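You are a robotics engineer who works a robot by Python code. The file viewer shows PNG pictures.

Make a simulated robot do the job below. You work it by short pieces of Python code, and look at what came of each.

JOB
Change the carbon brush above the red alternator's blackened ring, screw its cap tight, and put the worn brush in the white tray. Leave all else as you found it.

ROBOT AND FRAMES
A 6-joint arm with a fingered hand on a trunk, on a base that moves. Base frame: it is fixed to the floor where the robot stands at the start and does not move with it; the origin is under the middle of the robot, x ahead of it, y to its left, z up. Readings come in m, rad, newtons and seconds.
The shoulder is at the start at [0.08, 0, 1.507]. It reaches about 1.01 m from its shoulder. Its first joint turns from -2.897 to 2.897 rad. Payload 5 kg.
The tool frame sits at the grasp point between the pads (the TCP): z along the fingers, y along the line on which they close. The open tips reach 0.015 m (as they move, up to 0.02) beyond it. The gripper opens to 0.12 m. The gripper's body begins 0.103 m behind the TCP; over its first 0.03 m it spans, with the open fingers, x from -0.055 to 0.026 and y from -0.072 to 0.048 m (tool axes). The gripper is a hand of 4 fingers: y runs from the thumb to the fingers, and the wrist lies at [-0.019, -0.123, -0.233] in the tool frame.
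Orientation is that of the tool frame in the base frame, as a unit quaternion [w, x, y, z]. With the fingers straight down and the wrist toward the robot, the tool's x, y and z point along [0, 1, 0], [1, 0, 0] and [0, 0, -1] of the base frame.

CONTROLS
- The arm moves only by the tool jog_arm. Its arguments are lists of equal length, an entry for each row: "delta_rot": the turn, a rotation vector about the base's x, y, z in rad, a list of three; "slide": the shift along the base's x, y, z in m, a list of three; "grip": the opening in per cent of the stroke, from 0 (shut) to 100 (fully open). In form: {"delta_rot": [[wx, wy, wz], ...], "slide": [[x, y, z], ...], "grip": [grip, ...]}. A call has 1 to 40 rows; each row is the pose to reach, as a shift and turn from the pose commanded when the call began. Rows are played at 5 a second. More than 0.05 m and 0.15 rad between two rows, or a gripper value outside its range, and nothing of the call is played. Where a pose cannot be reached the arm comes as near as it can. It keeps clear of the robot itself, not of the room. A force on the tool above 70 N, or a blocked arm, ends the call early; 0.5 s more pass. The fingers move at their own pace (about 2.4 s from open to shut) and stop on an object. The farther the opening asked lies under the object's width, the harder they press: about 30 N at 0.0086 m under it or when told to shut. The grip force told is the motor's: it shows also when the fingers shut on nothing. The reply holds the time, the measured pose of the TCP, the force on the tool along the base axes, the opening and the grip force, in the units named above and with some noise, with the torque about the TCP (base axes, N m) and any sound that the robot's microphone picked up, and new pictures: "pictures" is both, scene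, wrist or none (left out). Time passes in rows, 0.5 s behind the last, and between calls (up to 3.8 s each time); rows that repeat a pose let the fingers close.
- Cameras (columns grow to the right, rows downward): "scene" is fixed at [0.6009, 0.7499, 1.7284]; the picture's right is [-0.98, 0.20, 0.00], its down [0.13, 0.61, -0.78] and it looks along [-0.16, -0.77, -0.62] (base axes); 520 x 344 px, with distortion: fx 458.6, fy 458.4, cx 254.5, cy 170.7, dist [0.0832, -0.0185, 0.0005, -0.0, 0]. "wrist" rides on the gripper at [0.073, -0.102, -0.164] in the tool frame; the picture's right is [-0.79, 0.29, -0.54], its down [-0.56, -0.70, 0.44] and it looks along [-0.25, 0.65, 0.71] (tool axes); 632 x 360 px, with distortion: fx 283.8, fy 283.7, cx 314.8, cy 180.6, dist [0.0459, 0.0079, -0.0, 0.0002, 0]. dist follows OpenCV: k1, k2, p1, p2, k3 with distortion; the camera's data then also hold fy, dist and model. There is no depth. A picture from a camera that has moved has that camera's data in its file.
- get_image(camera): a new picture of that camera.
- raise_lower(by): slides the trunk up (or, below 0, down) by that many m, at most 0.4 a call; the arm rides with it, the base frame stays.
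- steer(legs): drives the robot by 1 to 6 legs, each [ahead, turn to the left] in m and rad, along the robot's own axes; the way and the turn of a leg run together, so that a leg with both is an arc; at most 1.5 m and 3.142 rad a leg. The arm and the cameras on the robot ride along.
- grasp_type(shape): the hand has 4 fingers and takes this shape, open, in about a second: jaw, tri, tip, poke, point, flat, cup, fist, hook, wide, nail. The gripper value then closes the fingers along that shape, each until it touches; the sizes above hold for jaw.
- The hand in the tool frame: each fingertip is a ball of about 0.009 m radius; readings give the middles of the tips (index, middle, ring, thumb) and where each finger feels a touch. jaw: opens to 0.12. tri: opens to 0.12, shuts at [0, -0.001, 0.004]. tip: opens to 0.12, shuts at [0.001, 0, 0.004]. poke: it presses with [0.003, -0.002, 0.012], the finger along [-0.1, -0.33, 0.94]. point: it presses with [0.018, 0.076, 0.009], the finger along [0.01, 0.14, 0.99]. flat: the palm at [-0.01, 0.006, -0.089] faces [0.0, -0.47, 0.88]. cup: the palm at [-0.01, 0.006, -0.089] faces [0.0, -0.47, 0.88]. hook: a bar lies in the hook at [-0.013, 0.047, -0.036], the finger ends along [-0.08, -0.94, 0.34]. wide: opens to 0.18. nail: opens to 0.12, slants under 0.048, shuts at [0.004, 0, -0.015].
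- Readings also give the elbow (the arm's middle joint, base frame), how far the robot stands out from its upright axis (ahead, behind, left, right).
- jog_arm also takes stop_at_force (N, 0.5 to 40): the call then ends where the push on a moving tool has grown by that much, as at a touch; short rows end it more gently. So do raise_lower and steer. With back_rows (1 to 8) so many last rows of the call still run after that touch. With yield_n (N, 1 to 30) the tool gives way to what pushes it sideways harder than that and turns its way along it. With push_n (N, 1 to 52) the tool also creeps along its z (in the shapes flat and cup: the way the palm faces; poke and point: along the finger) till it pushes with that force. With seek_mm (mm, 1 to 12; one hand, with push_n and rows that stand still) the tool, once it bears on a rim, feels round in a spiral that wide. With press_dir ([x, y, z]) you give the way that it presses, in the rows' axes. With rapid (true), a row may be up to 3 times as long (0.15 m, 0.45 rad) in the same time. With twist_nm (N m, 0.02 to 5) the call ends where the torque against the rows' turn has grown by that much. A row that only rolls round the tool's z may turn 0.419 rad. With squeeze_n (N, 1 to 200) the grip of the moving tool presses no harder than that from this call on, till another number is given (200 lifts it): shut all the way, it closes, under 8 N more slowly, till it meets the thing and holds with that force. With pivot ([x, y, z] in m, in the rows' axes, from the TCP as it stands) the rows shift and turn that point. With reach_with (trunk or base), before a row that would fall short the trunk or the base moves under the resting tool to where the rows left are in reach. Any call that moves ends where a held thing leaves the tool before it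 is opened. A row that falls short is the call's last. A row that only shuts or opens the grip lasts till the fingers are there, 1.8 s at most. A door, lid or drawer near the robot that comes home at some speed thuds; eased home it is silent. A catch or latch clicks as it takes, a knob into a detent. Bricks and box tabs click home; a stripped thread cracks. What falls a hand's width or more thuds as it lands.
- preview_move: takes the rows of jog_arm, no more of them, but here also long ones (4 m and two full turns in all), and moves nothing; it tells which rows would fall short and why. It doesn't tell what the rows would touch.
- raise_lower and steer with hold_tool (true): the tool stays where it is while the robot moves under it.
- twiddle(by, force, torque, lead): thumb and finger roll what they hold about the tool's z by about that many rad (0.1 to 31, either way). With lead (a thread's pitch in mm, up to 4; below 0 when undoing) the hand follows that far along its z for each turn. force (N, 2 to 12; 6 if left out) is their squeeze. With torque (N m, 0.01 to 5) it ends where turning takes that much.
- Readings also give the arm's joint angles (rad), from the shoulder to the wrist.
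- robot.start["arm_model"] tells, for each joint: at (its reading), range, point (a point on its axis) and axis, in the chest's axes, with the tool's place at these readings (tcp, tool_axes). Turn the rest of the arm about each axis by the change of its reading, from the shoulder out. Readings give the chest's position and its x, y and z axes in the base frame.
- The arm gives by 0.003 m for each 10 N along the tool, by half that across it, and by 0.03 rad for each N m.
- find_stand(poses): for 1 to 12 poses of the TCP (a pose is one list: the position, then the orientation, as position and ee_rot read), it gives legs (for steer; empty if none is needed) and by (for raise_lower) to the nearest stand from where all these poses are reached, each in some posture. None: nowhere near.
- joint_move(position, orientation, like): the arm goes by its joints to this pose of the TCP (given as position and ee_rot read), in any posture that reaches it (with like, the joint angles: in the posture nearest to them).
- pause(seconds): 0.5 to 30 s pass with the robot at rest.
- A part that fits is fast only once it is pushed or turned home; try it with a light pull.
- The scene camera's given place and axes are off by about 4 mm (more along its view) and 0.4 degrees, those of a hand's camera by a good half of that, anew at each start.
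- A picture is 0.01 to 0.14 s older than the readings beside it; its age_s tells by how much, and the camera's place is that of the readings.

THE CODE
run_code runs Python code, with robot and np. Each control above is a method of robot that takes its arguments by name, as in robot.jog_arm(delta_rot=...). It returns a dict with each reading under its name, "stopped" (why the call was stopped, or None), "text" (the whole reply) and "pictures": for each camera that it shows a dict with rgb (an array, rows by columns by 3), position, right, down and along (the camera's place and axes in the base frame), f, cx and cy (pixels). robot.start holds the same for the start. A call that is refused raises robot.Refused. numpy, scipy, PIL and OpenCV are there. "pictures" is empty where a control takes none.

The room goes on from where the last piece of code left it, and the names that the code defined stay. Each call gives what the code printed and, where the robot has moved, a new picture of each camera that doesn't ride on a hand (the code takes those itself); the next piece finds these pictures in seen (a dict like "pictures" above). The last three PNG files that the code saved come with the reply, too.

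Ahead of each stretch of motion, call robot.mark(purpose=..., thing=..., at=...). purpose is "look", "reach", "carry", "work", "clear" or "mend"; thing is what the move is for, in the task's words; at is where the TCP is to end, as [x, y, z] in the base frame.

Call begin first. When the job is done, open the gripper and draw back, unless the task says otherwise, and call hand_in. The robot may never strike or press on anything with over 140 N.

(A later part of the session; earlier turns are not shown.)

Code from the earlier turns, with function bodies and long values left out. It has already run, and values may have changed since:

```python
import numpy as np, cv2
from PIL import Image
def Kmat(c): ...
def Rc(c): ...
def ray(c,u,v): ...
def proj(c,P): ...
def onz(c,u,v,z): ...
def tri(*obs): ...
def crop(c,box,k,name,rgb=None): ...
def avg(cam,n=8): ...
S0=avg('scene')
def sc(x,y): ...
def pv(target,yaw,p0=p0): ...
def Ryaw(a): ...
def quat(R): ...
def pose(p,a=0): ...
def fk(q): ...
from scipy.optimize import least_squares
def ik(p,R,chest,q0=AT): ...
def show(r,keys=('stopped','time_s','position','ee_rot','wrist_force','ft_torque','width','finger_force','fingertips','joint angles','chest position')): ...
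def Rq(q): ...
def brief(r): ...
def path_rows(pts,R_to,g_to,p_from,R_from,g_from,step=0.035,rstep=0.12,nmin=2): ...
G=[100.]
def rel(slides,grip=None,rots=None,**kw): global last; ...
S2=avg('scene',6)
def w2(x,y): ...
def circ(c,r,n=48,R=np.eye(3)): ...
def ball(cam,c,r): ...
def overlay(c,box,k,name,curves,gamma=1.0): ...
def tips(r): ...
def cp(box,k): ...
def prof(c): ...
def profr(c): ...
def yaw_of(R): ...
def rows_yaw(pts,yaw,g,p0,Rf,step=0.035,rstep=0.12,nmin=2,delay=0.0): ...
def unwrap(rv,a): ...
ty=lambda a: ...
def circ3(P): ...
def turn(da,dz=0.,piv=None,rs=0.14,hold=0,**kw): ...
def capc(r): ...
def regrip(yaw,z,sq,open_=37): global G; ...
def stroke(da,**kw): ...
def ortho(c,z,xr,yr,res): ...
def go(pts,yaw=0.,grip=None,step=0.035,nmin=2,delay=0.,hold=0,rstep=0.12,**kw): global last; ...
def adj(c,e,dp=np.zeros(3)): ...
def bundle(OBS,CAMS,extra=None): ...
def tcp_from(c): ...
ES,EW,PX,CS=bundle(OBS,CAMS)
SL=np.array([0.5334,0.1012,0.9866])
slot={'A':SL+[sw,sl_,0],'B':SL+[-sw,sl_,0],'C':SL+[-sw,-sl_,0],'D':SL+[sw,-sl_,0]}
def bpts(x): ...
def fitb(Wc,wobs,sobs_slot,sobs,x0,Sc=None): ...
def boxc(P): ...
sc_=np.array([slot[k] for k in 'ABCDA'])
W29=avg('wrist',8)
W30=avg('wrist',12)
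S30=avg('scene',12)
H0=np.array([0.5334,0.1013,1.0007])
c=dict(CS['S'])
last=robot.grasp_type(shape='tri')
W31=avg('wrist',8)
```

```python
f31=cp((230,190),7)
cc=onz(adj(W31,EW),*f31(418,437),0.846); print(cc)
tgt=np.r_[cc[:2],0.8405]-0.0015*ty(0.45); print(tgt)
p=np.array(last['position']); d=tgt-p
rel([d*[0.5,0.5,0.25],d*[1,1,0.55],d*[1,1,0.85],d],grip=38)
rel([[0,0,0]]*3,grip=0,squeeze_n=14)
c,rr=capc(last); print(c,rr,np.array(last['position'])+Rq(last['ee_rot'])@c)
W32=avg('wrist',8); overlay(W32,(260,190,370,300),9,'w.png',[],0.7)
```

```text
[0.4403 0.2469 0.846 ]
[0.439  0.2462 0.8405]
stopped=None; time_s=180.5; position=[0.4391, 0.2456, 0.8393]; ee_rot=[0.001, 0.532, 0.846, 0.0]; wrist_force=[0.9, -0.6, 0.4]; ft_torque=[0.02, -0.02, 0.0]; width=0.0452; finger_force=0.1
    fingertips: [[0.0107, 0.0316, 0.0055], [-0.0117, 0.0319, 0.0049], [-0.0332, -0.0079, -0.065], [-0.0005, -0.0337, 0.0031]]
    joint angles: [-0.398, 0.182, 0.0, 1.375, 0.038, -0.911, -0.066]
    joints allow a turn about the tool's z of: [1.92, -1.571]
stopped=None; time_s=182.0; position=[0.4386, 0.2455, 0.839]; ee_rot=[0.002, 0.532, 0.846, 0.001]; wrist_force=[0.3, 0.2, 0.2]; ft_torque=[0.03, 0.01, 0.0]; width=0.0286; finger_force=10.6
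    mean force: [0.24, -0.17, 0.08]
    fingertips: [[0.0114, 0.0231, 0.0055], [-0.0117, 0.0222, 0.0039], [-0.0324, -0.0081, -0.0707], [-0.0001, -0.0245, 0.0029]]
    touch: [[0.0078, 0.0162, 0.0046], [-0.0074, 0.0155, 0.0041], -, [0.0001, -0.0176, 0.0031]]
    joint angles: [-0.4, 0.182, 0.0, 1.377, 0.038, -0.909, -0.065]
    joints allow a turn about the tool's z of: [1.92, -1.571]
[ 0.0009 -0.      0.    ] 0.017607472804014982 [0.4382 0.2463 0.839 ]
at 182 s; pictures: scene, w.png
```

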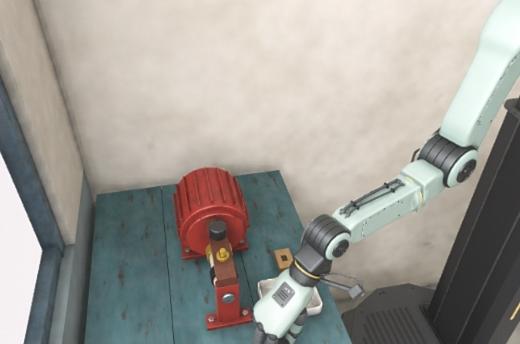

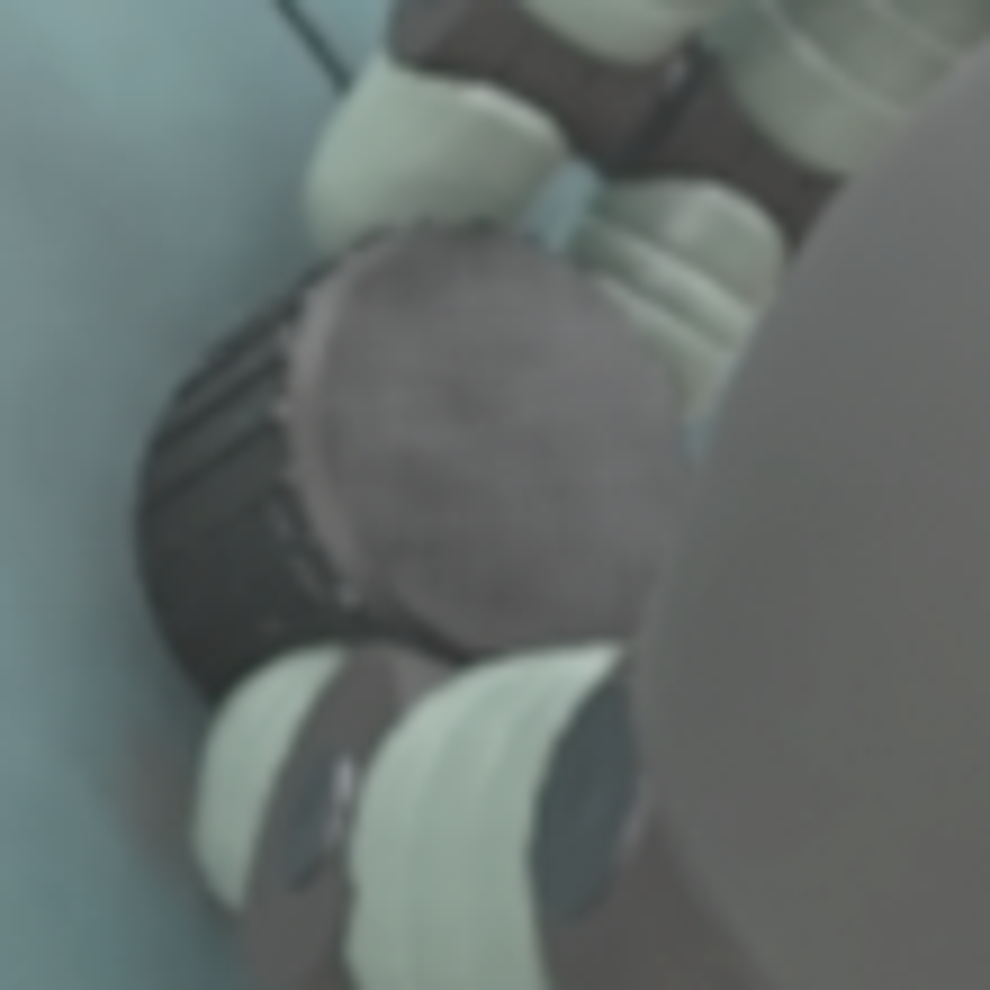

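```python
robot.mark(purpose='carry',thing='cap',at=[0.5335,0.1013,1.003])
p=np.array(last['position'])
go([[p[0],p[1],0.98],[0.47,0.20,1.06],[0.5335,0.1013,1.06],[0.5335,0.1013,1.03]],yaw=1.0,step=0.035,delay=0.1,hold=3)
c,rr=capc(last); print(c,rr,np.array(last['position'])+Rq(last['ee_rot'])@c)
W33=avg('wrist',12); overlay(W33,(245,190,365,310),9,'w.png',[],0.6)
S33=avg('scene',12); overlay(S33,(190,215,260,285),13,'s.png',[],0.6)
```

```text
stopped=None; time_s=185.6; position=[0.5333, 0.1005, 1.0323]; ee_rot=[0.001, 0.281, 0.96, -0.003]; wrist_force=[0.2, 0.2, -0.2]; ft_torque=[-0.04, 0.02, 0.05]; width=0.0274; finger_force=14.4
    mean force: [0.04, 0.05, -0.5]
    fingertips: [[0.0114, 0.0231, 0.0055], [-0.0115, 0.0211, 0.0043], [-0.0326, -0.0049, -0.0785], [-0.0001, -0.0245, 0.0029]]
    touch: [[0.0083, 0.0173, 0.0047], [-0.0082, 0.0156, 0.0043], -, [0.0002, -0.0166, 0.0032]]
    joint angles: [0.019, 0.511, 0.0, 1.443, 0.534, -1.576, -0.915]
    joints allow a turn about the tool's z of: [2.618, -1.222]
[0.0016 0.001  0.    ] 0.01763180018720227 [0.5324 0.1022 1.0323]
at 186 s; pictures: scene, w.png, s.png
```

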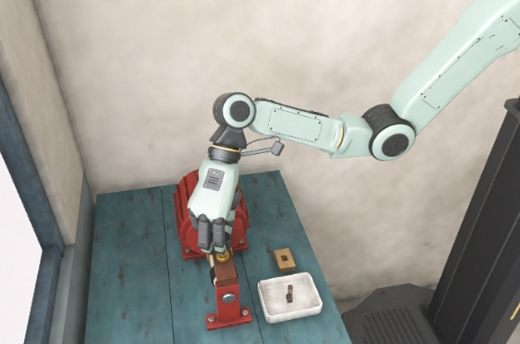

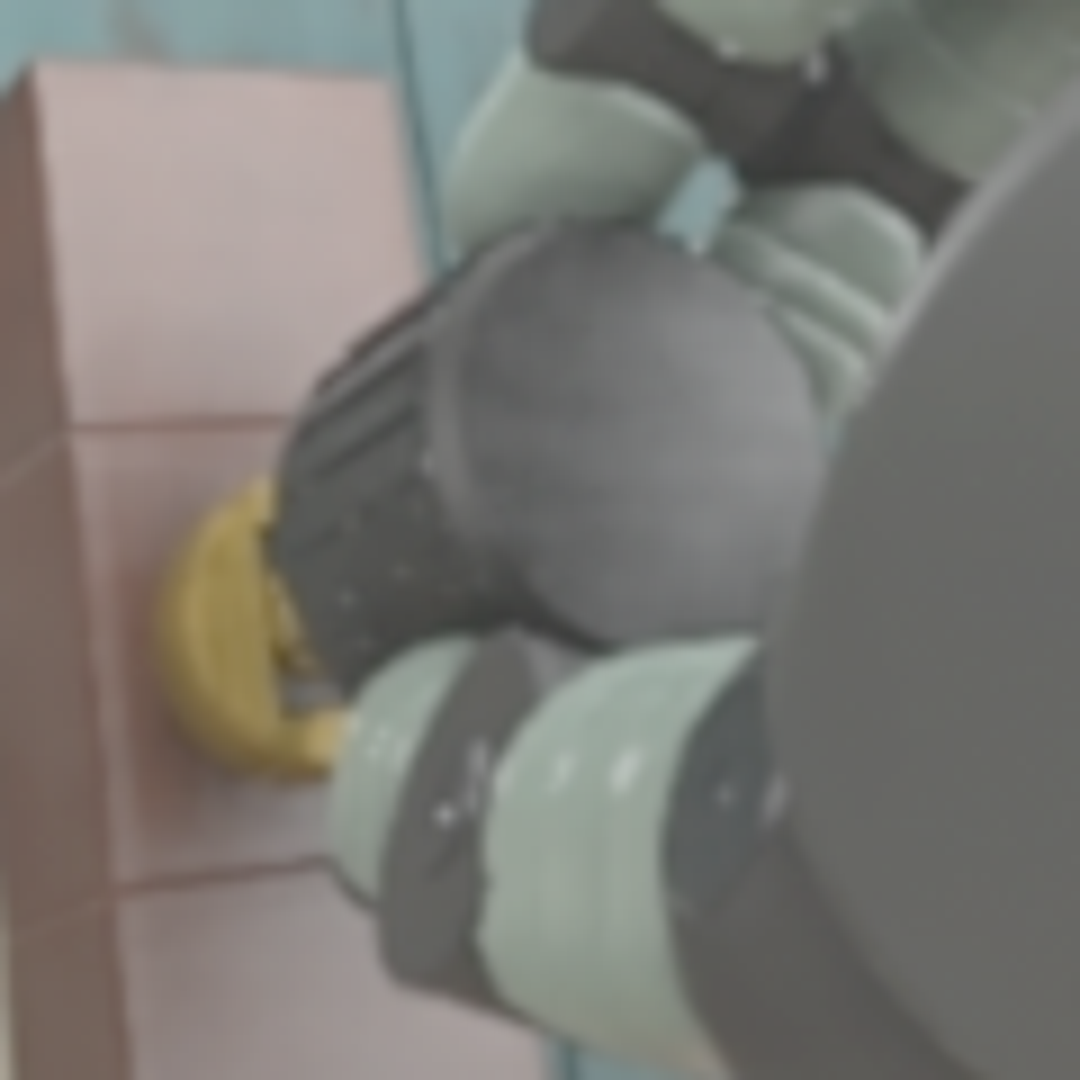

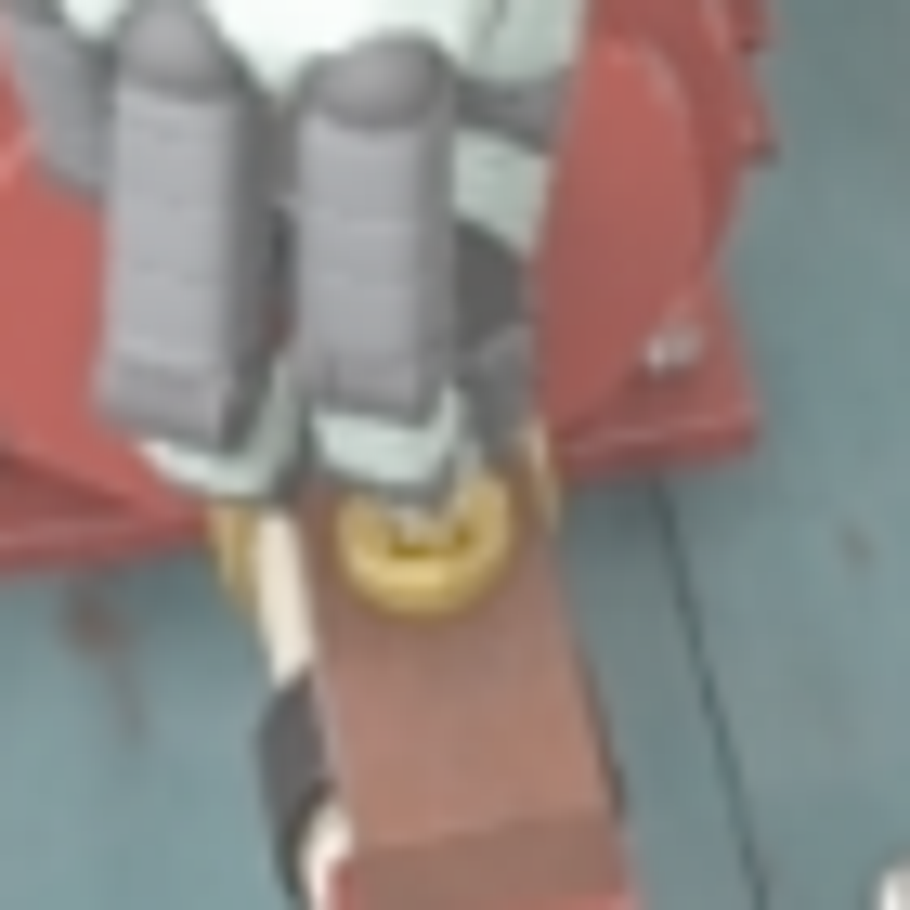

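```python
f33=cp((245,190),9)
def refcam(Wc,obs):
    def f(x):
        cam=adj(Wc,EW,x); return np.concatenate([x/0.001]+[(proj(cam,P)-uv)/0.4 for P,uv in obs])
    s=least_squares(f,np.zeros(3),x_scale=0.001); print(s.x,s.fun.round(1)); return adj(Wc,EW,s.x)
cam=refcam(W33,[(PX['c2'],f33(35,62)),(PX['c1'],f33(388,75)),(slot['C'],f33(280,720))])
for z in (1.037,1.039,1.041): print(onz(cam,*f33(630,437),z))
Cc=onz(cam,*f33(630,437),1.039)
overlay(cam,(245,190,365,310),9,'w.png',[circ(Cc,0.0172),circ(Cc-[0,0,0.024],0.0175),circ(SL,0.0145),sc_],0.6)
```

```text
[-0.0003  0.0021 -0.0002] [-0.3  2.1 -0.2  0.   0.3  1.3  0.5 -1.3 -1.2]
[0.5335 0.1023 1.037 ]
[0.532  0.1017 1.039 ]
[0.5305 0.1011 1.041 ]
at 186 s; pictures: w.png
```

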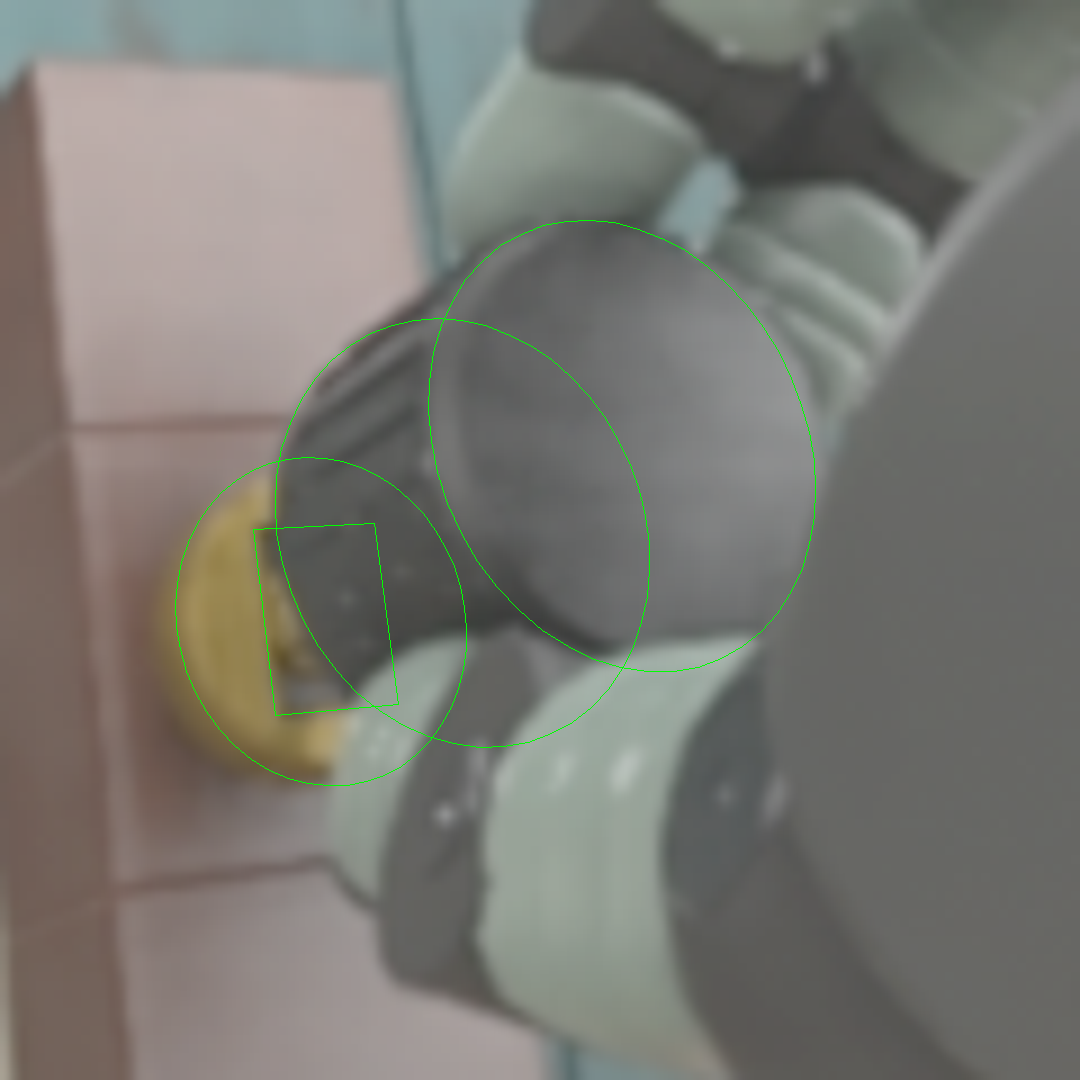

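```python
rel([[0.001,-0.0005,-z] for z in (0.004,0.009,0.014,0.019,0.023,0.026,0.029,0.032,0.035)],stop_at_force=3)
c,rr=capc(last); print(c,rr,np.array(last['position'])+Rq(last['ee_rot'])@c)
W34=avg('wrist',12); crop(W34,(220,150,420,340),5,'w.png')
```

```text
stopped=stopped in row 8: the force on the tool changed by as much as was asked; the commanded pose now lies on the row's line, as far along as the tool got; time_s=187.8; position=[0.5337, 0.101, 1.004]; ee_rot=[0.001, 0.281, 0.96, -0.002]; wrist_force=[-0.9, 0.5, -2.2]; ft_torque=[0.05, -0.01, 0.0]; width=0.028; finger_force=13.9
    fingertips: [[0.0108, 0.0217, 0.0046], [-0.0115, 0.0211, 0.0043], [-0.0326, -0.0049, -0.0785], [-0.0001, -0.0245, 0.0029]]
    touch: [[0.0085, 0.0168, 0.0049], [-0.0079, 0.0148, 0.0038], -, [-0.0005, -0.0186, 0.0027]]
    joint angles: [0.021, 0.499, 0.0, 1.382, 0.536, -1.515, -0.951]
    joints allow a turn about the tool's z of: [3.142, -1.047]
    stopped in row 8: the force on the tool changed by as much as was asked; the commanded pose now lies on the row's line, as far along as the tool got
[ 0.0023 -0.0005  0.    ] 0.018348768921923796 [0.5315 0.1018 1.004 ]
at 188 s; pictures: scene, w.png
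```

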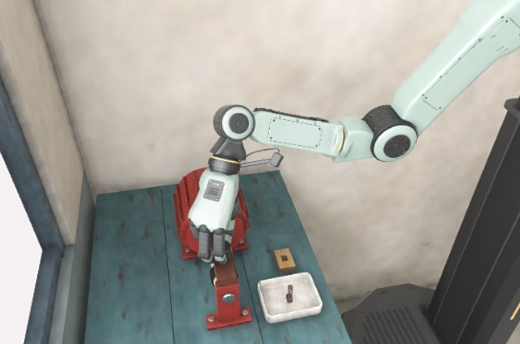

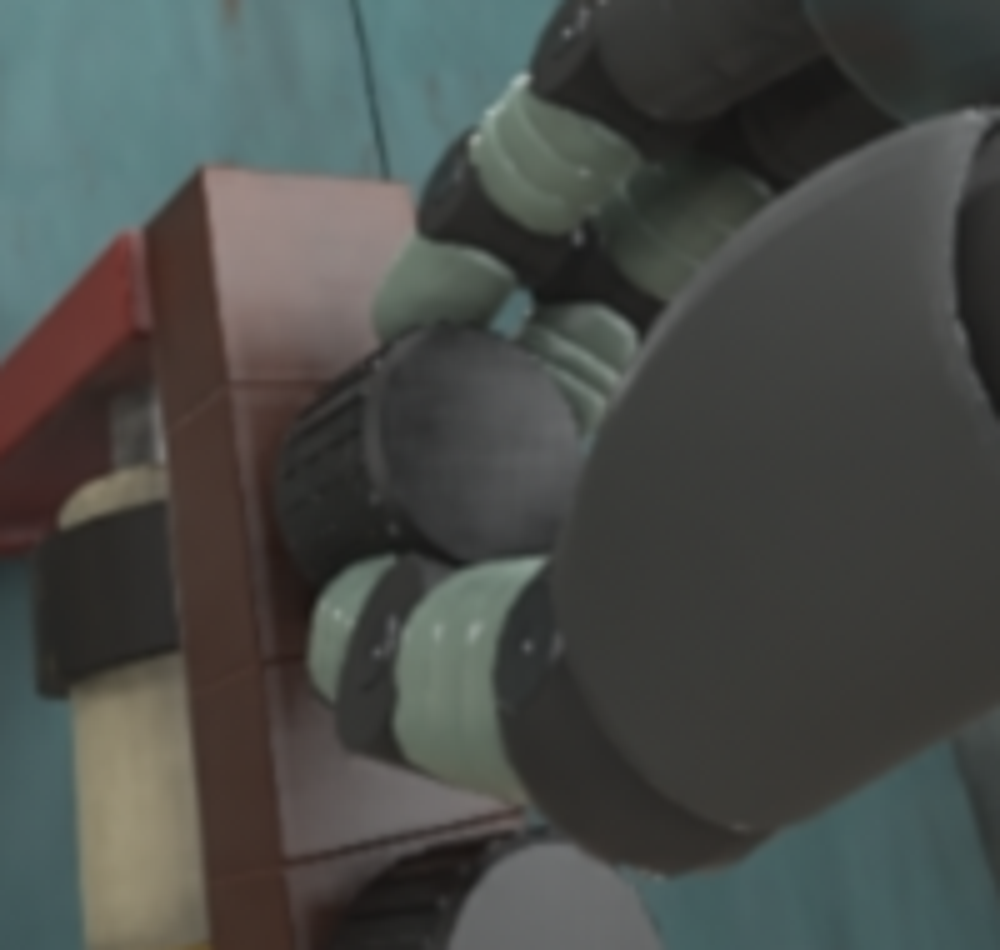

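```python
robot.mark(purpose='work',thing='cap',at=[0.5335,0.1015,0.999])
piv=Rq(last['ee_rot'])@np.array([0.0012,0.0003,0])
turn(-1.75,0,piv,rs=0.14,push_n=3,twist_nm=0.4); tot=1.0-yaw_of(Rq(last['ee_rot']))
c,rr=capc(last); print(c,rr,np.array(last['position'])+Rq(last['ee_rot'])@c,tot)
S10=avg('scene',8); print(prof(S10).round(0)); crop(S10,(190,220,260,280),12,'s.png')
```

```text
stopped=None; time_s=191.0; position=[0.5323, 0.1006, 1.0033]; ee_rot=[0.001, 0.917, 0.398, 0.003]; wrist_force=[-1.6, 0.4, 2.7]; ft_torque=[0.0, -0.03, 0.04]; width=0.028; finger_force=14.2
    fingertips: [[0.0109, 0.0219, 0.0042], [-0.0115, 0.0211, 0.0043], [-0.0326, -0.0049, -0.0785], [-0.0001, -0.0245, 0.0029]]
    touch: [[0.0089, 0.0157, 0.0038], [-0.0081, 0.015, 0.0041], -, [-0.0006, -0.0186, 0.0026]]
    joint angles: [-0.325, 0.426, 0.0, 1.496, -0.559, -1.569, 0.974]
    joints allow a turn about the tool's z of: [1.396, -2.793]
[ 0.0011 -0.0006  0.    ] 0.01808283584312948 [0.5326 0.1018 1.0033] 1.7518180206333636
[ 63.  63.  63.  62.  61.  67. 104.  83.  59.  54.  53.  52.  52.  50.
  50.  61.  63.  60.  63.  68.  73.  76.]
at 191 s; pictures: scene, s.png
```

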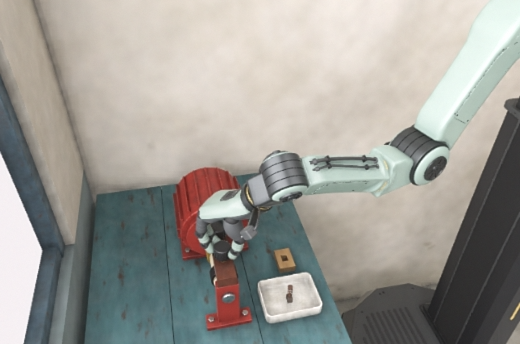

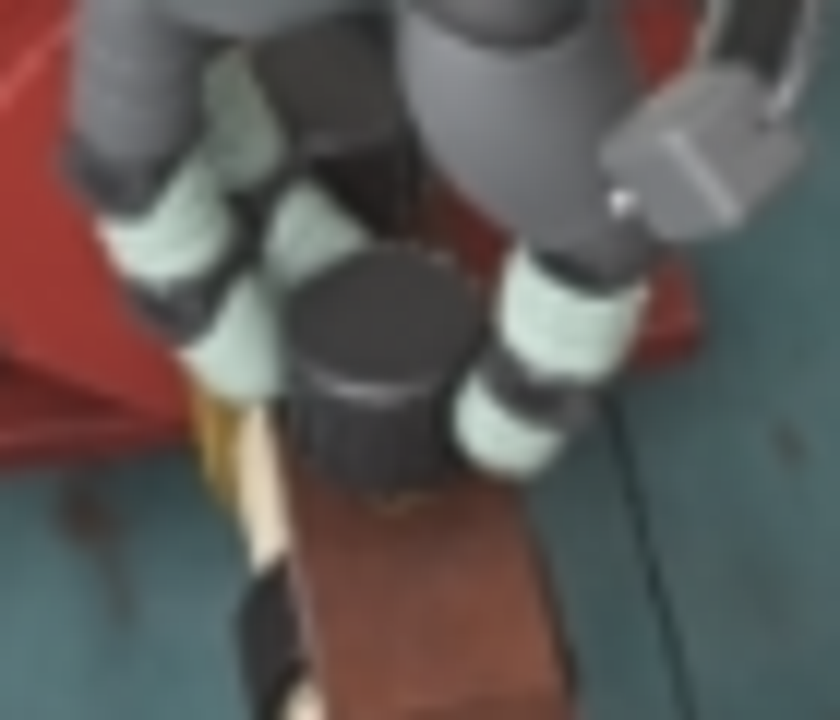

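```python
CAP=np.array([0.5333,0.1016]);OFF=np.array([0.0,0.001,0])
import io,contextlib
def cw(zg,sq=14,tw=0.25,da=-1.8):
    global last,tot
    with contextlib.redirect_stdout(io.StringIO()):
        last=regrip(1.03,zg,sq)
    g=last
    if g['stopped'] or sum(t is not None for t in g.get('touch',[]))<3: brief(g); return False
    y0=yaw_of(Rq(last['ee_rot']))
    with contextlib.redirect_stdout(io.StringIO()):
        c,rr=capc(last); piv=Rq(last['ee_rot'])@c
        if np.linalg.norm(piv)<0.002: turn(da,-0.0004,None,rs=0.2,twist_nm=tw)
        else: turn(da,-0.0004,piv,rs=0.14,twist_nm=tw)
    tot+=y0-yaw_of(Rq(last['ee_rot']))
    S=avg('scene',6)
    print(round(tot,2),'grip',g['position'],c.round(4),'end',last['position'],last['wrist_force'],last['ft_torque'],last['stopped'],prof(S)[4:11].round(0))
    return last['stopped'] is None
for i in range(4):
    if not cw(1.004-0.00024*tot): break
```

```text
3.56 grip [0.5344, 0.1006, 1.0013] [-0.0007  0.0005  0.    ] end [0.5341, 0.1003, 1.0011] [-0.4, 0.5, -0.7] [0.01, 0.05, 0.04] None [ 61.  66. 101. 101.  64.  56.  54.]
5.36 grip [0.5326, 0.1026, 1.0027] [-0.0005  0.0004  0.    ] end [0.5327, 0.1014, 1.0022] [0.3, 0.3, 0.4] [-0.05, -0.04, 0.04] None [ 61.  64.  93. 117.  72.  62.  53.]
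7.16 grip [0.5333, 0.1019, 1.0026] [0.0009 0.0001 0.    ] end [0.5337, 0.1017, 1.0025] [3.5, 3.5, -0.3] [0.04, 0.01, 0.04] None [ 62.  62.  84. 122.  75.  60.  52.]
8.96 grip [0.5334, 0.1006, 1.0036] [-0.0009  0.0005  0.    ] end [0.5345, 0.1014, 1.0029] [0.9, 4.0, 0.9] [0.02, -0.02, 0.01] None [ 63.  60.  73. 122.  80.  53.  50.]
at 220 s; pictures: scene
```

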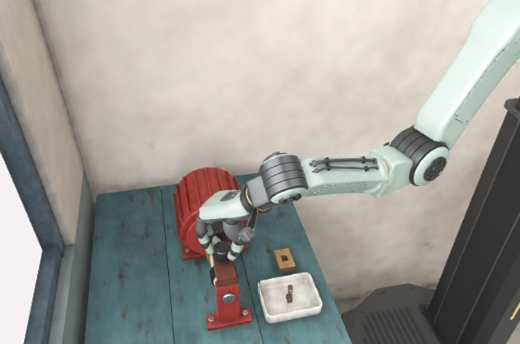

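```python
CAP=np.array([0.5335,0.102])
for i in range(5):
    if not cw(1.0035-0.00024*tot): break
```

```text
10.76 grip [0.5312, 0.1, 1.0007] [-0.0006  0.0031  0.    ] end [0.5325, 0.1047, 1.0017] [1.5, 1.7, -0.9] [0.01, -0.02, 0.06] None [ 63.  61.  69. 117.  92.  60.  53.]
12.56 grip [0.5325, 0.101, 0.9986] [-0.0004  0.0017  0.    ] end [0.5329, 0.1026, 0.9994] [3.9, 5.1, 0.4] [0.06, -0.05, 0.07] None [62. 61. 65. 97. 93. 65. 55.]
14.36 grip [0.5309, 0.1002, 1.0013] [-0.0018  0.0021  0.    ] end [0.5333, 0.1036, 0.9989] [-1.6, 1.4, -0.2] [0.02, 0.05, 0.04] None [62. 62. 63. 85. 95. 66. 54.]
16.17 grip [0.5334, 0.0998, 1.0003] [0.    0.001 0.   ] end [0.5321, 0.1011, 1.0011] [-0.9, 0.6, 0.1] [0.03, 0.05, 0.07] None [ 64.  64.  63.  76. 103.  69.  54.]
17.97 grip [0.5344, 0.1, 0.9996] [0.0009 0.0004 0.    ] end [0.533, 0.1009, 0.9983] [-3.7, 1.0, -0.1] [0.06, 0.01, 0.05] None [ 63.  63.  62.  75. 112.  78.  56.]
at 258 s; pictures: scene
```

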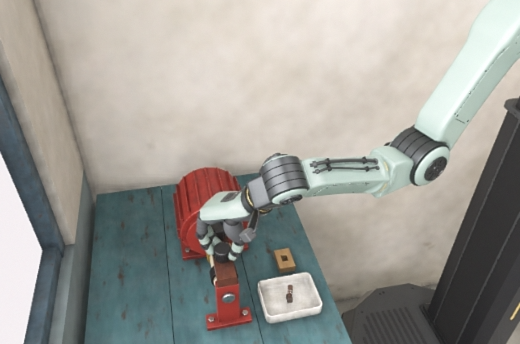

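```python
last=regrip(1.03,0.9995,28)
c,rr=capc(last); piv=Rq(last['ee_rot'])@c; y0=yaw_of(Rq(last['ee_rot'])); print(c,np.array(last['position'])+piv)
turn(-1.8,-0.0004,piv,rs=0.07,twist_nm=0.3); tot+=y0-yaw_of(Rq(last['ee_rot'])); print(tot,yaw_of(Rq(last['ee_rot'])))
W35=avg('wrist',8); overlay(W35,(260,190,370,300),9,'w.png',[],0.55)
```

```text
stopped=None; time_s=262.2; position=[0.5347, 0.1011, 0.9999]; ee_rot=[0.0, 0.267, 0.964, 0.0]; wrist_force=[-1.3, 0.6, -0.7]; ft_torque=[0.05, 0.03, 0.0]; width=0.0264; finger_force=20.0
    mean force: [0.13, 0.51, 0.07]
    fingertips: [[0.0113, 0.022, 0.005], [-0.0117, 0.0218, 0.006], [-0.0329, -0.0081, -0.0681], [0.0004, -0.0246, 0.0041]]
    touch: [[0.009, 0.0156, 0.006], [-0.0078, 0.0159, 0.0046], -, [0.0004, -0.0178, 0.0041]]
    joint angles: [0.024, 0.504, 0.0, 1.358, 0.552, -1.517, -0.986]
    joints allow a turn about the tool's z of: [3.142, -1.047]
[0.0003 0.     0.    ] [0.5344 0.1013 0.9999]
stopped=stopped in row 21: the torque grew by the amount asked; the commanded pose is now the measured one; time_s=268.0; position=[0.533, 0.1024, 0.9995]; ee_rot=[-0.002, 0.754, 0.657, 0.001]; wrist_force=[-0.2, 0.3, -1.5]; ft_torque=[0.03, 0.01, 0.35]; width=0.0236; finger_force=27.8
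    fingertips: [[0.0111, 0.0207, 0.005], [-0.0127, 0.0226, 0.0047], [-0.0326, -0.0052, -0.0775], [-0.0017, -0.0238, 0.0025]]
    touch: [[0.0085, 0.0157, 0.005], [-0.0082, 0.0163, 0.0042], -, [-0.0026, -0.0165, 0.0031]]
    joint angles: [-0.202, 0.332, 0.0, 1.634, -0.204, -1.351, 0.321]
    joints allow a turn about the tool's z of: [1.92, -2.269]
    stopped in row 21: the torque grew by the amount asked; the commanded pose is now the measured one
19.140015105295472 -0.13727516088719444
at 268 s; pictures: scene, w.png
```

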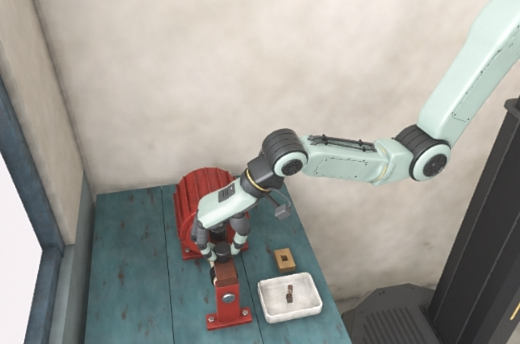

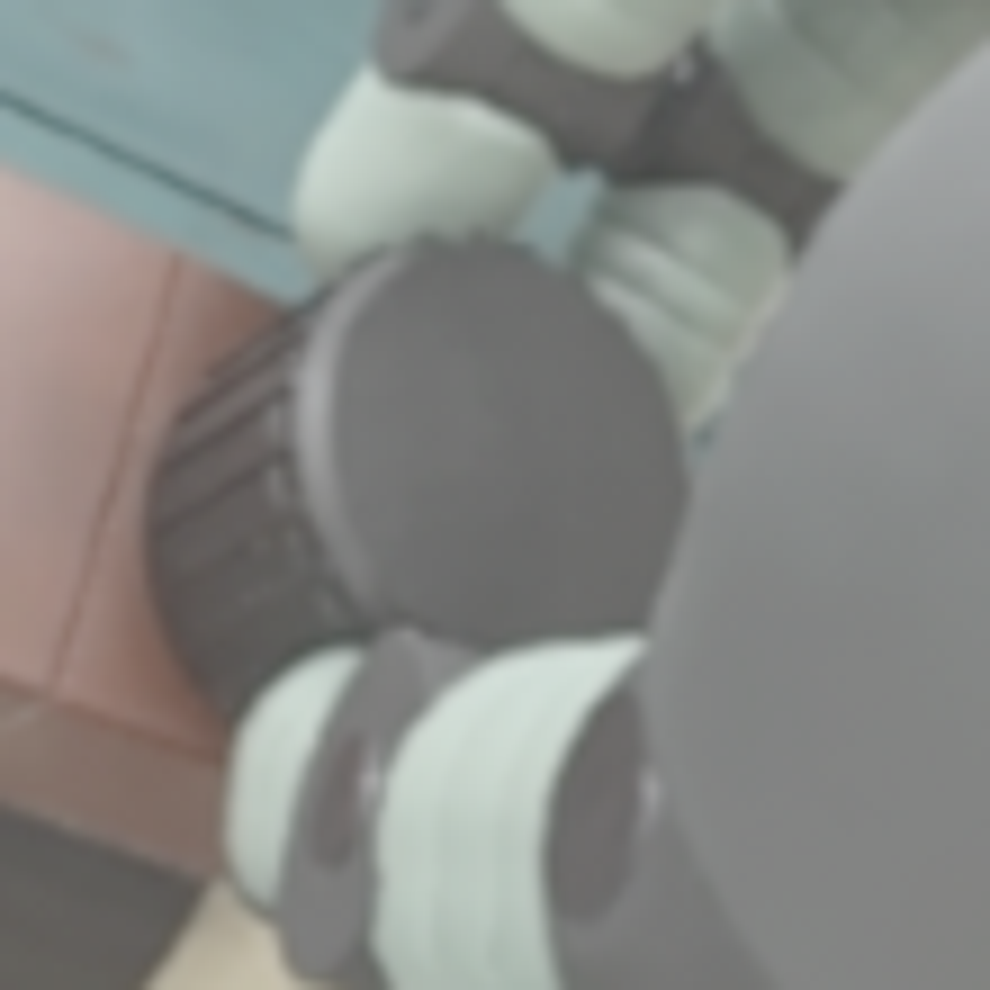

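```python
y0=yaw_of(Rq(last['ee_rot']))
rel([[0,0,0]]*10,rots=[[0,0,-0.025*k] for k in range(1,11)],twist_nm=0.25)
print(y0-yaw_of(Rq(last['ee_rot'])))
W36=avg('wrist',8); overlay(W36,(260,190,370,300),9,'w.png',[],0.55)
```

```text
stopped=stopped in row 5: the torque grew by the amount asked; the commanded pose is now the measured one; time_s=269.8; position=[0.5342, 0.1041, 1.0005]; ee_rot=[-0.001, 0.78, 0.626, 0.001]; wrist_force=[-0.1, 3.2, -2.2]; ft_torque=[-0.06, 0.02, 0.36]; width=0.0244; finger_force=27.6
    fingertips: [[0.011, 0.0201, 0.005], [-0.0125, 0.0223, 0.0044], [-0.0326, -0.0052, -0.0775], [0.0084, -0.0223, 0.0036]]
    touch: [[0.0073, 0.0147, 0.0048], [-0.0102, 0.0157, 0.005], -, [0.0059, -0.0162, 0.0036]]
    joint angles: [-0.222, 0.34, 0.0, 1.623, -0.258, -1.372, 0.412]
    joints allow a turn about the tool's z of: [1.92, -2.269]
    stopped in row 5: the torque grew by the amount asked; the commanded pose is now the measured one
0.08091623590402164
at 270 s; pictures: scene, w.png
```

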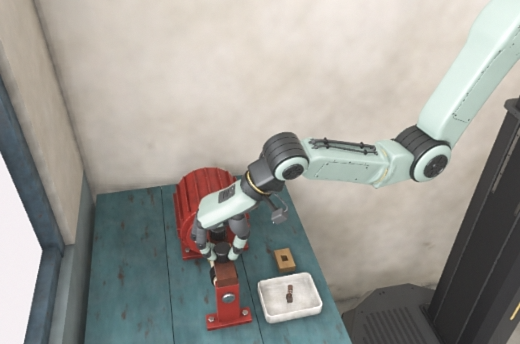

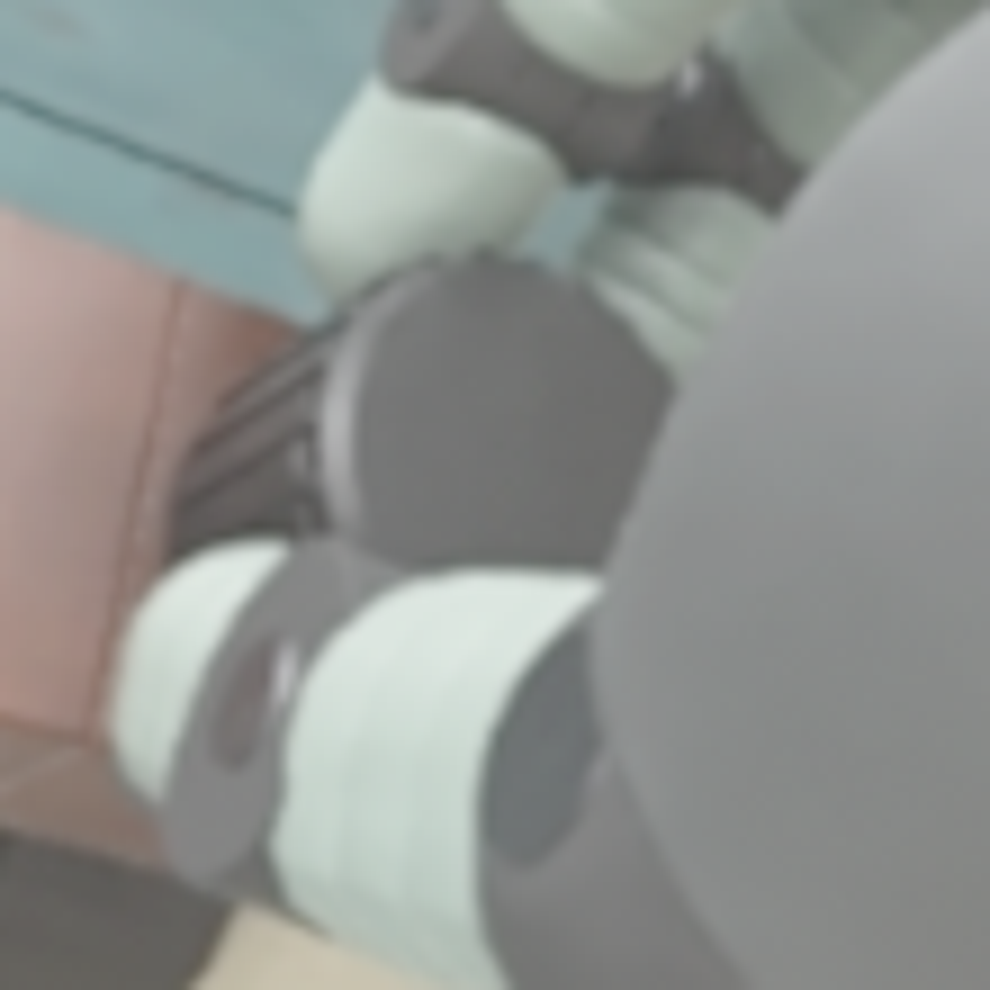

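```python
robot.mark(purpose='clear',thing='cap',at=[0.43,0.10,1.16])
rel([[0,0,0]],grip=42,squeeze_n=200)
p=np.array(last['position'])
go([p+[0,0,0.06],[0.44,0.07,1.15]],yaw=0.0,grip=100,step=0.035,delay=0.3,hold=1)
Wf=avg('wrist',12); Sf=avg('scene',16)
print(prof(S0).round(0));print(prof(Sf).round(0))
crop(Wf,(0,0,632,360),2,'w.png')
ims=[Image.fromarray(c['rgb']).crop((170,200,330,344)).resize((640,576),Image.BICUBIC) for c in (S0,Sf)]
o=Image.new('RGB',(1280,576));o.paste(ims[0],(0,0));o.paste(ims[1],(640,0));o.save('s.png')
```

```text
stopped=None; time_s=271.5; position=[0.534, 0.1036, 1.0015]; ee_rot=[-0.002, 0.783, 0.622, 0.001]; wrist_force=[0.6, 0.3, 0.0]; ft_torque=[-0.01, 0.01, 0.01]; width=0.05; finger_force=0.1
    mean force: [-0.02, 1.06, -1.77]
    fingertips: [[0.0108, 0.0339, 0.0052], [-0.0104, 0.0335, 0.004], [-0.0334, -0.0086, -0.066], [0.0009, -0.0356, 0.0035]]
    joint angles: [-0.223, 0.342, 0.0, 1.628, -0.265, -1.379, 0.422]
    joints allow a turn about the tool's z of: [1.92, -2.269]
stopped=None; time_s=273.7; position=[0.4387, 0.0687, 1.1516]; ee_rot=[0.001, 0.707, 0.707, -0.002]; wrist_force=[0.0, 0.7, -0.5]; ft_torque=[0.0, 0.01, -0.05]; width=0.1184; finger_force=0.0
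    fingertips: [[0.0108, 0.0688, 0.004], [-0.0109, 0.0681, 0.0053], [-0.033, -0.0082, -0.0654], [-0.0004, -0.0704, 0.0017]]
    joint angles: [-0.127, 0.316, 0.0, 2.182, -0.08, -1.857, 0.077]
    joints allow a turn about the tool's z of: [0.698, -1.047]
[ 77.  77.  77.  76.  76.  76.  74.  84. 119.  89.  61.  53.  51.  49.
  47.  45.  46.  58.  75.  80.  83.  83.]
[ 77.  77.  77.  78.  78.  78.  77.  86. 117.  84.  55.  51.  51.  50.
  49.  48.  47.  59.  75.  79.  83.  83.]
at 274 s; pictures: scene, w.png, s.png
```

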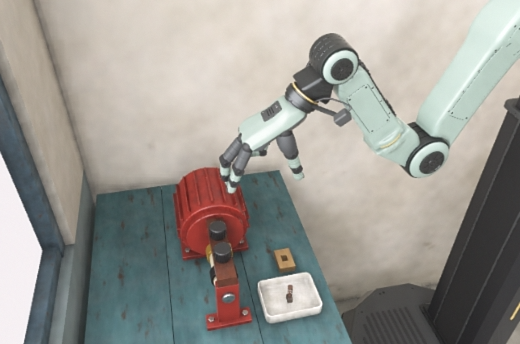

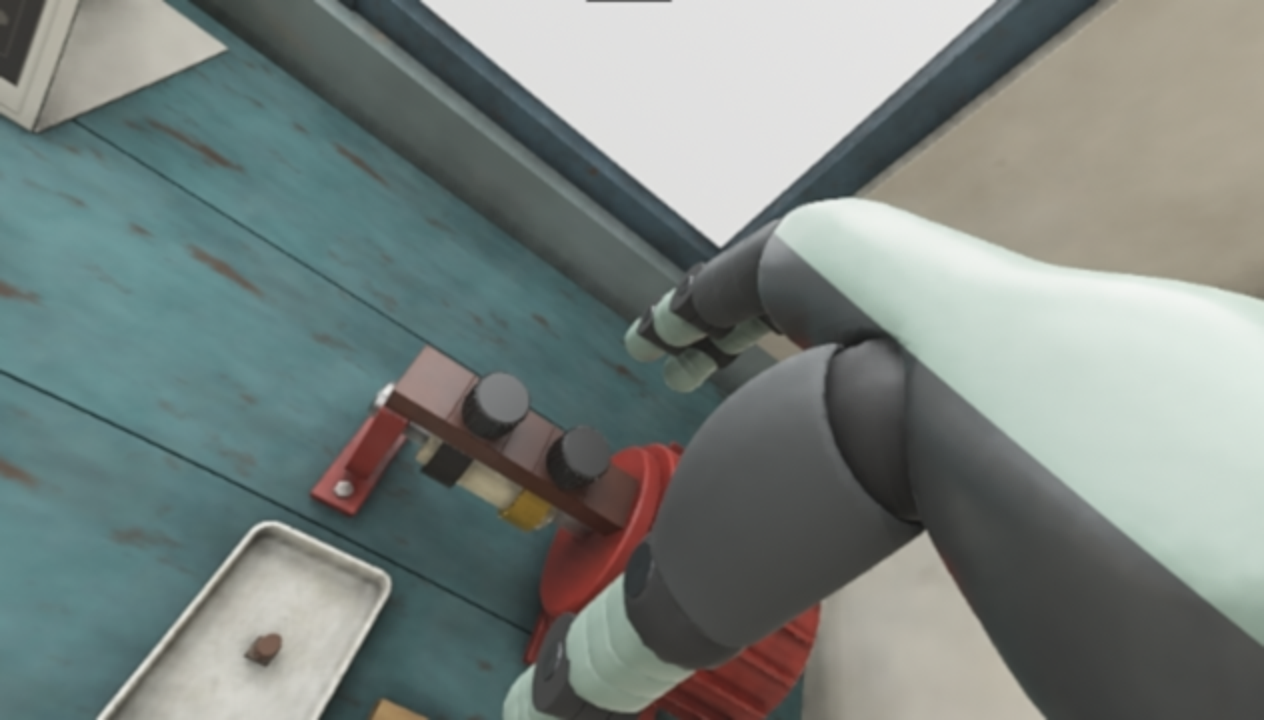

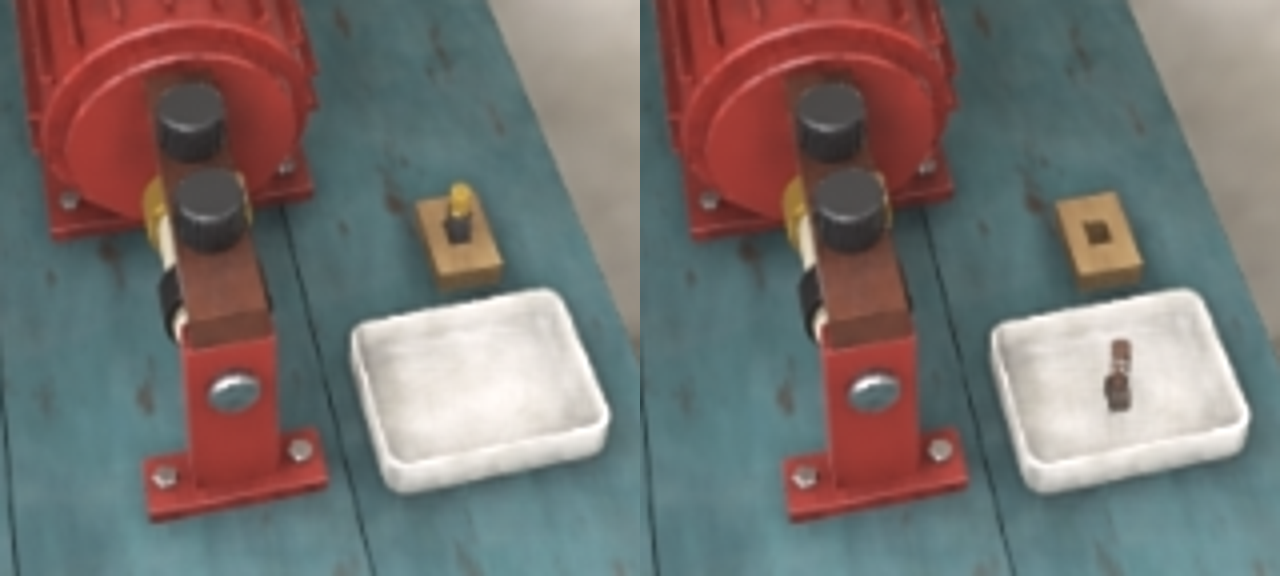

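```python
pf=lambda c:c['rgb'][222:244,215:221].astype(float).mean((1,2)).round(0)
print(pf(S0));print(pf(Sf))
ims=[Image.fromarray((255*(c['rgb']/255.)**0.6).astype(np.uint8)).crop((203,215,238,270)).resize((560,880),Image.BICUBIC) for c in (S0,Sf)]
o=Image.new('RGB',(1120,880));o.paste(ims[0],(0,0));o.paste(ims[1],(560,0));o.save('s.png')
```

```text
[ 74.  74.  74.  74.  75.  75.  75.  74.  77. 102.  97.  59.  50.  48.
  46.  45.  45.  42.  47.  64.  67.  72.]
[ 74.  74.  74.  74.  74.  75.  75.  74.  77. 105.  99.  60.  50.  48.
  46.  45.  44.  42.  46.  62.  66.  71.]
at 274 s; pictures: s.png
```

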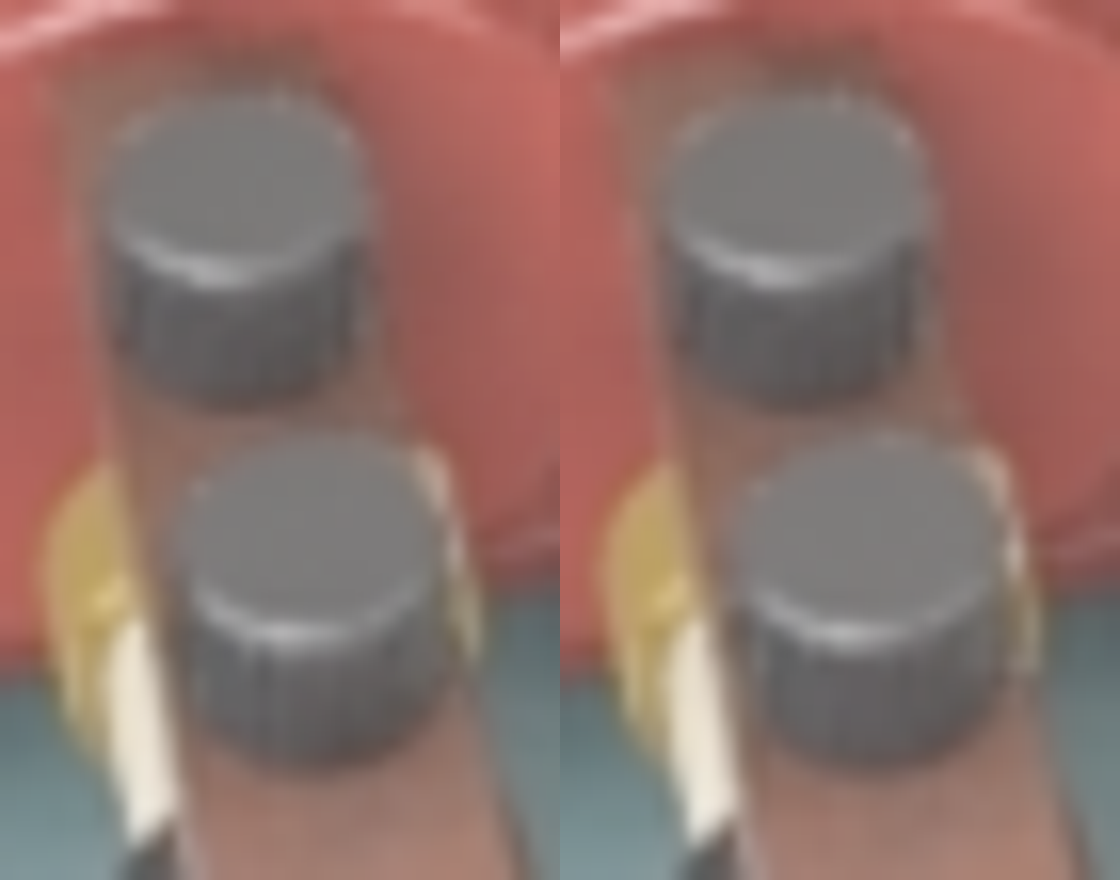

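```python
def avgf(n): return np.mean([robot.get_image(camera='scene')['pictures']['scene']['rgb'].astype(float) for _ in range(n)],0)
F=avgf(24)
def chroma(a): a=a.astype(float); return (a[...,0]-a[...,2])
def edge(a,r0,r1,c0,c1):
    p=chroma(a)[r0:r1,c0:c1].mean(1); q=(p-p[0])/(p[-1]-p[0]); return r1-q.sum()
for nm,a in (('S0',S0['rgb']),('S2',S2['rgb']),('final',F)):
    print(nm,'back edge',round(edge(a,239,247,219,225),3),'bottom edge',round(edge(a,259,268,220,226),3),'other bottom',round(edge(a,236,242,215,220),3))
# rib phase before and after the last snug
def ribs(Wc,obs):
    cam=refcam(Wc,obs); th=np.radians(np.arange(60,175,1.0)); out=[]
    for z in np.arange(0.990,1.001,0.001):
        uv=proj(cam,np.c_[0.5334+0.0178*np.cos(th),0.1014+0.0178*np.sin(th),np.full(len(th),z)]).astype(np.float32)
        out.append(cv2.remap(Wc['rgb'],uv[None,:,0],uv[None,:,1],cv2.INTER_CUBIC)[0])
    return np.array(out)
ims=[]
for Wc in (W35,W36):
    im=Image.fromarray(Wc['rgb']).crop((215,170,335,290)).resize((600,600),Image.BICUBIC); ims.append(np.array(im))
Image.fromarray((255*(np.hstack(ims)/255.)**0.6).astype(np.uint8)).save('w.png')
```

```text
S0 back edge 244.264 bottom edge 263.406 other bottom 240.037
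S2 back edge 244.047 bottom edge 263.439 other bottom 240.049
final back edge 244.14 bottom edge 263.412 other bottom 240.032
at 274 s; pictures: w.png
```

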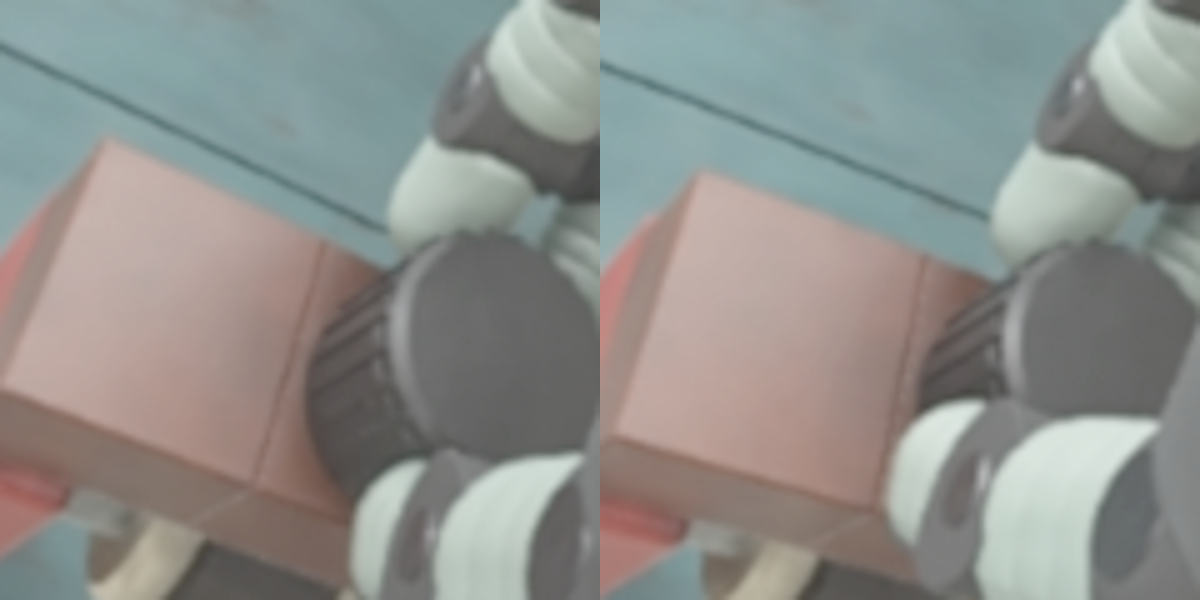

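Request:
hand_in()

```text
Handed in.
```

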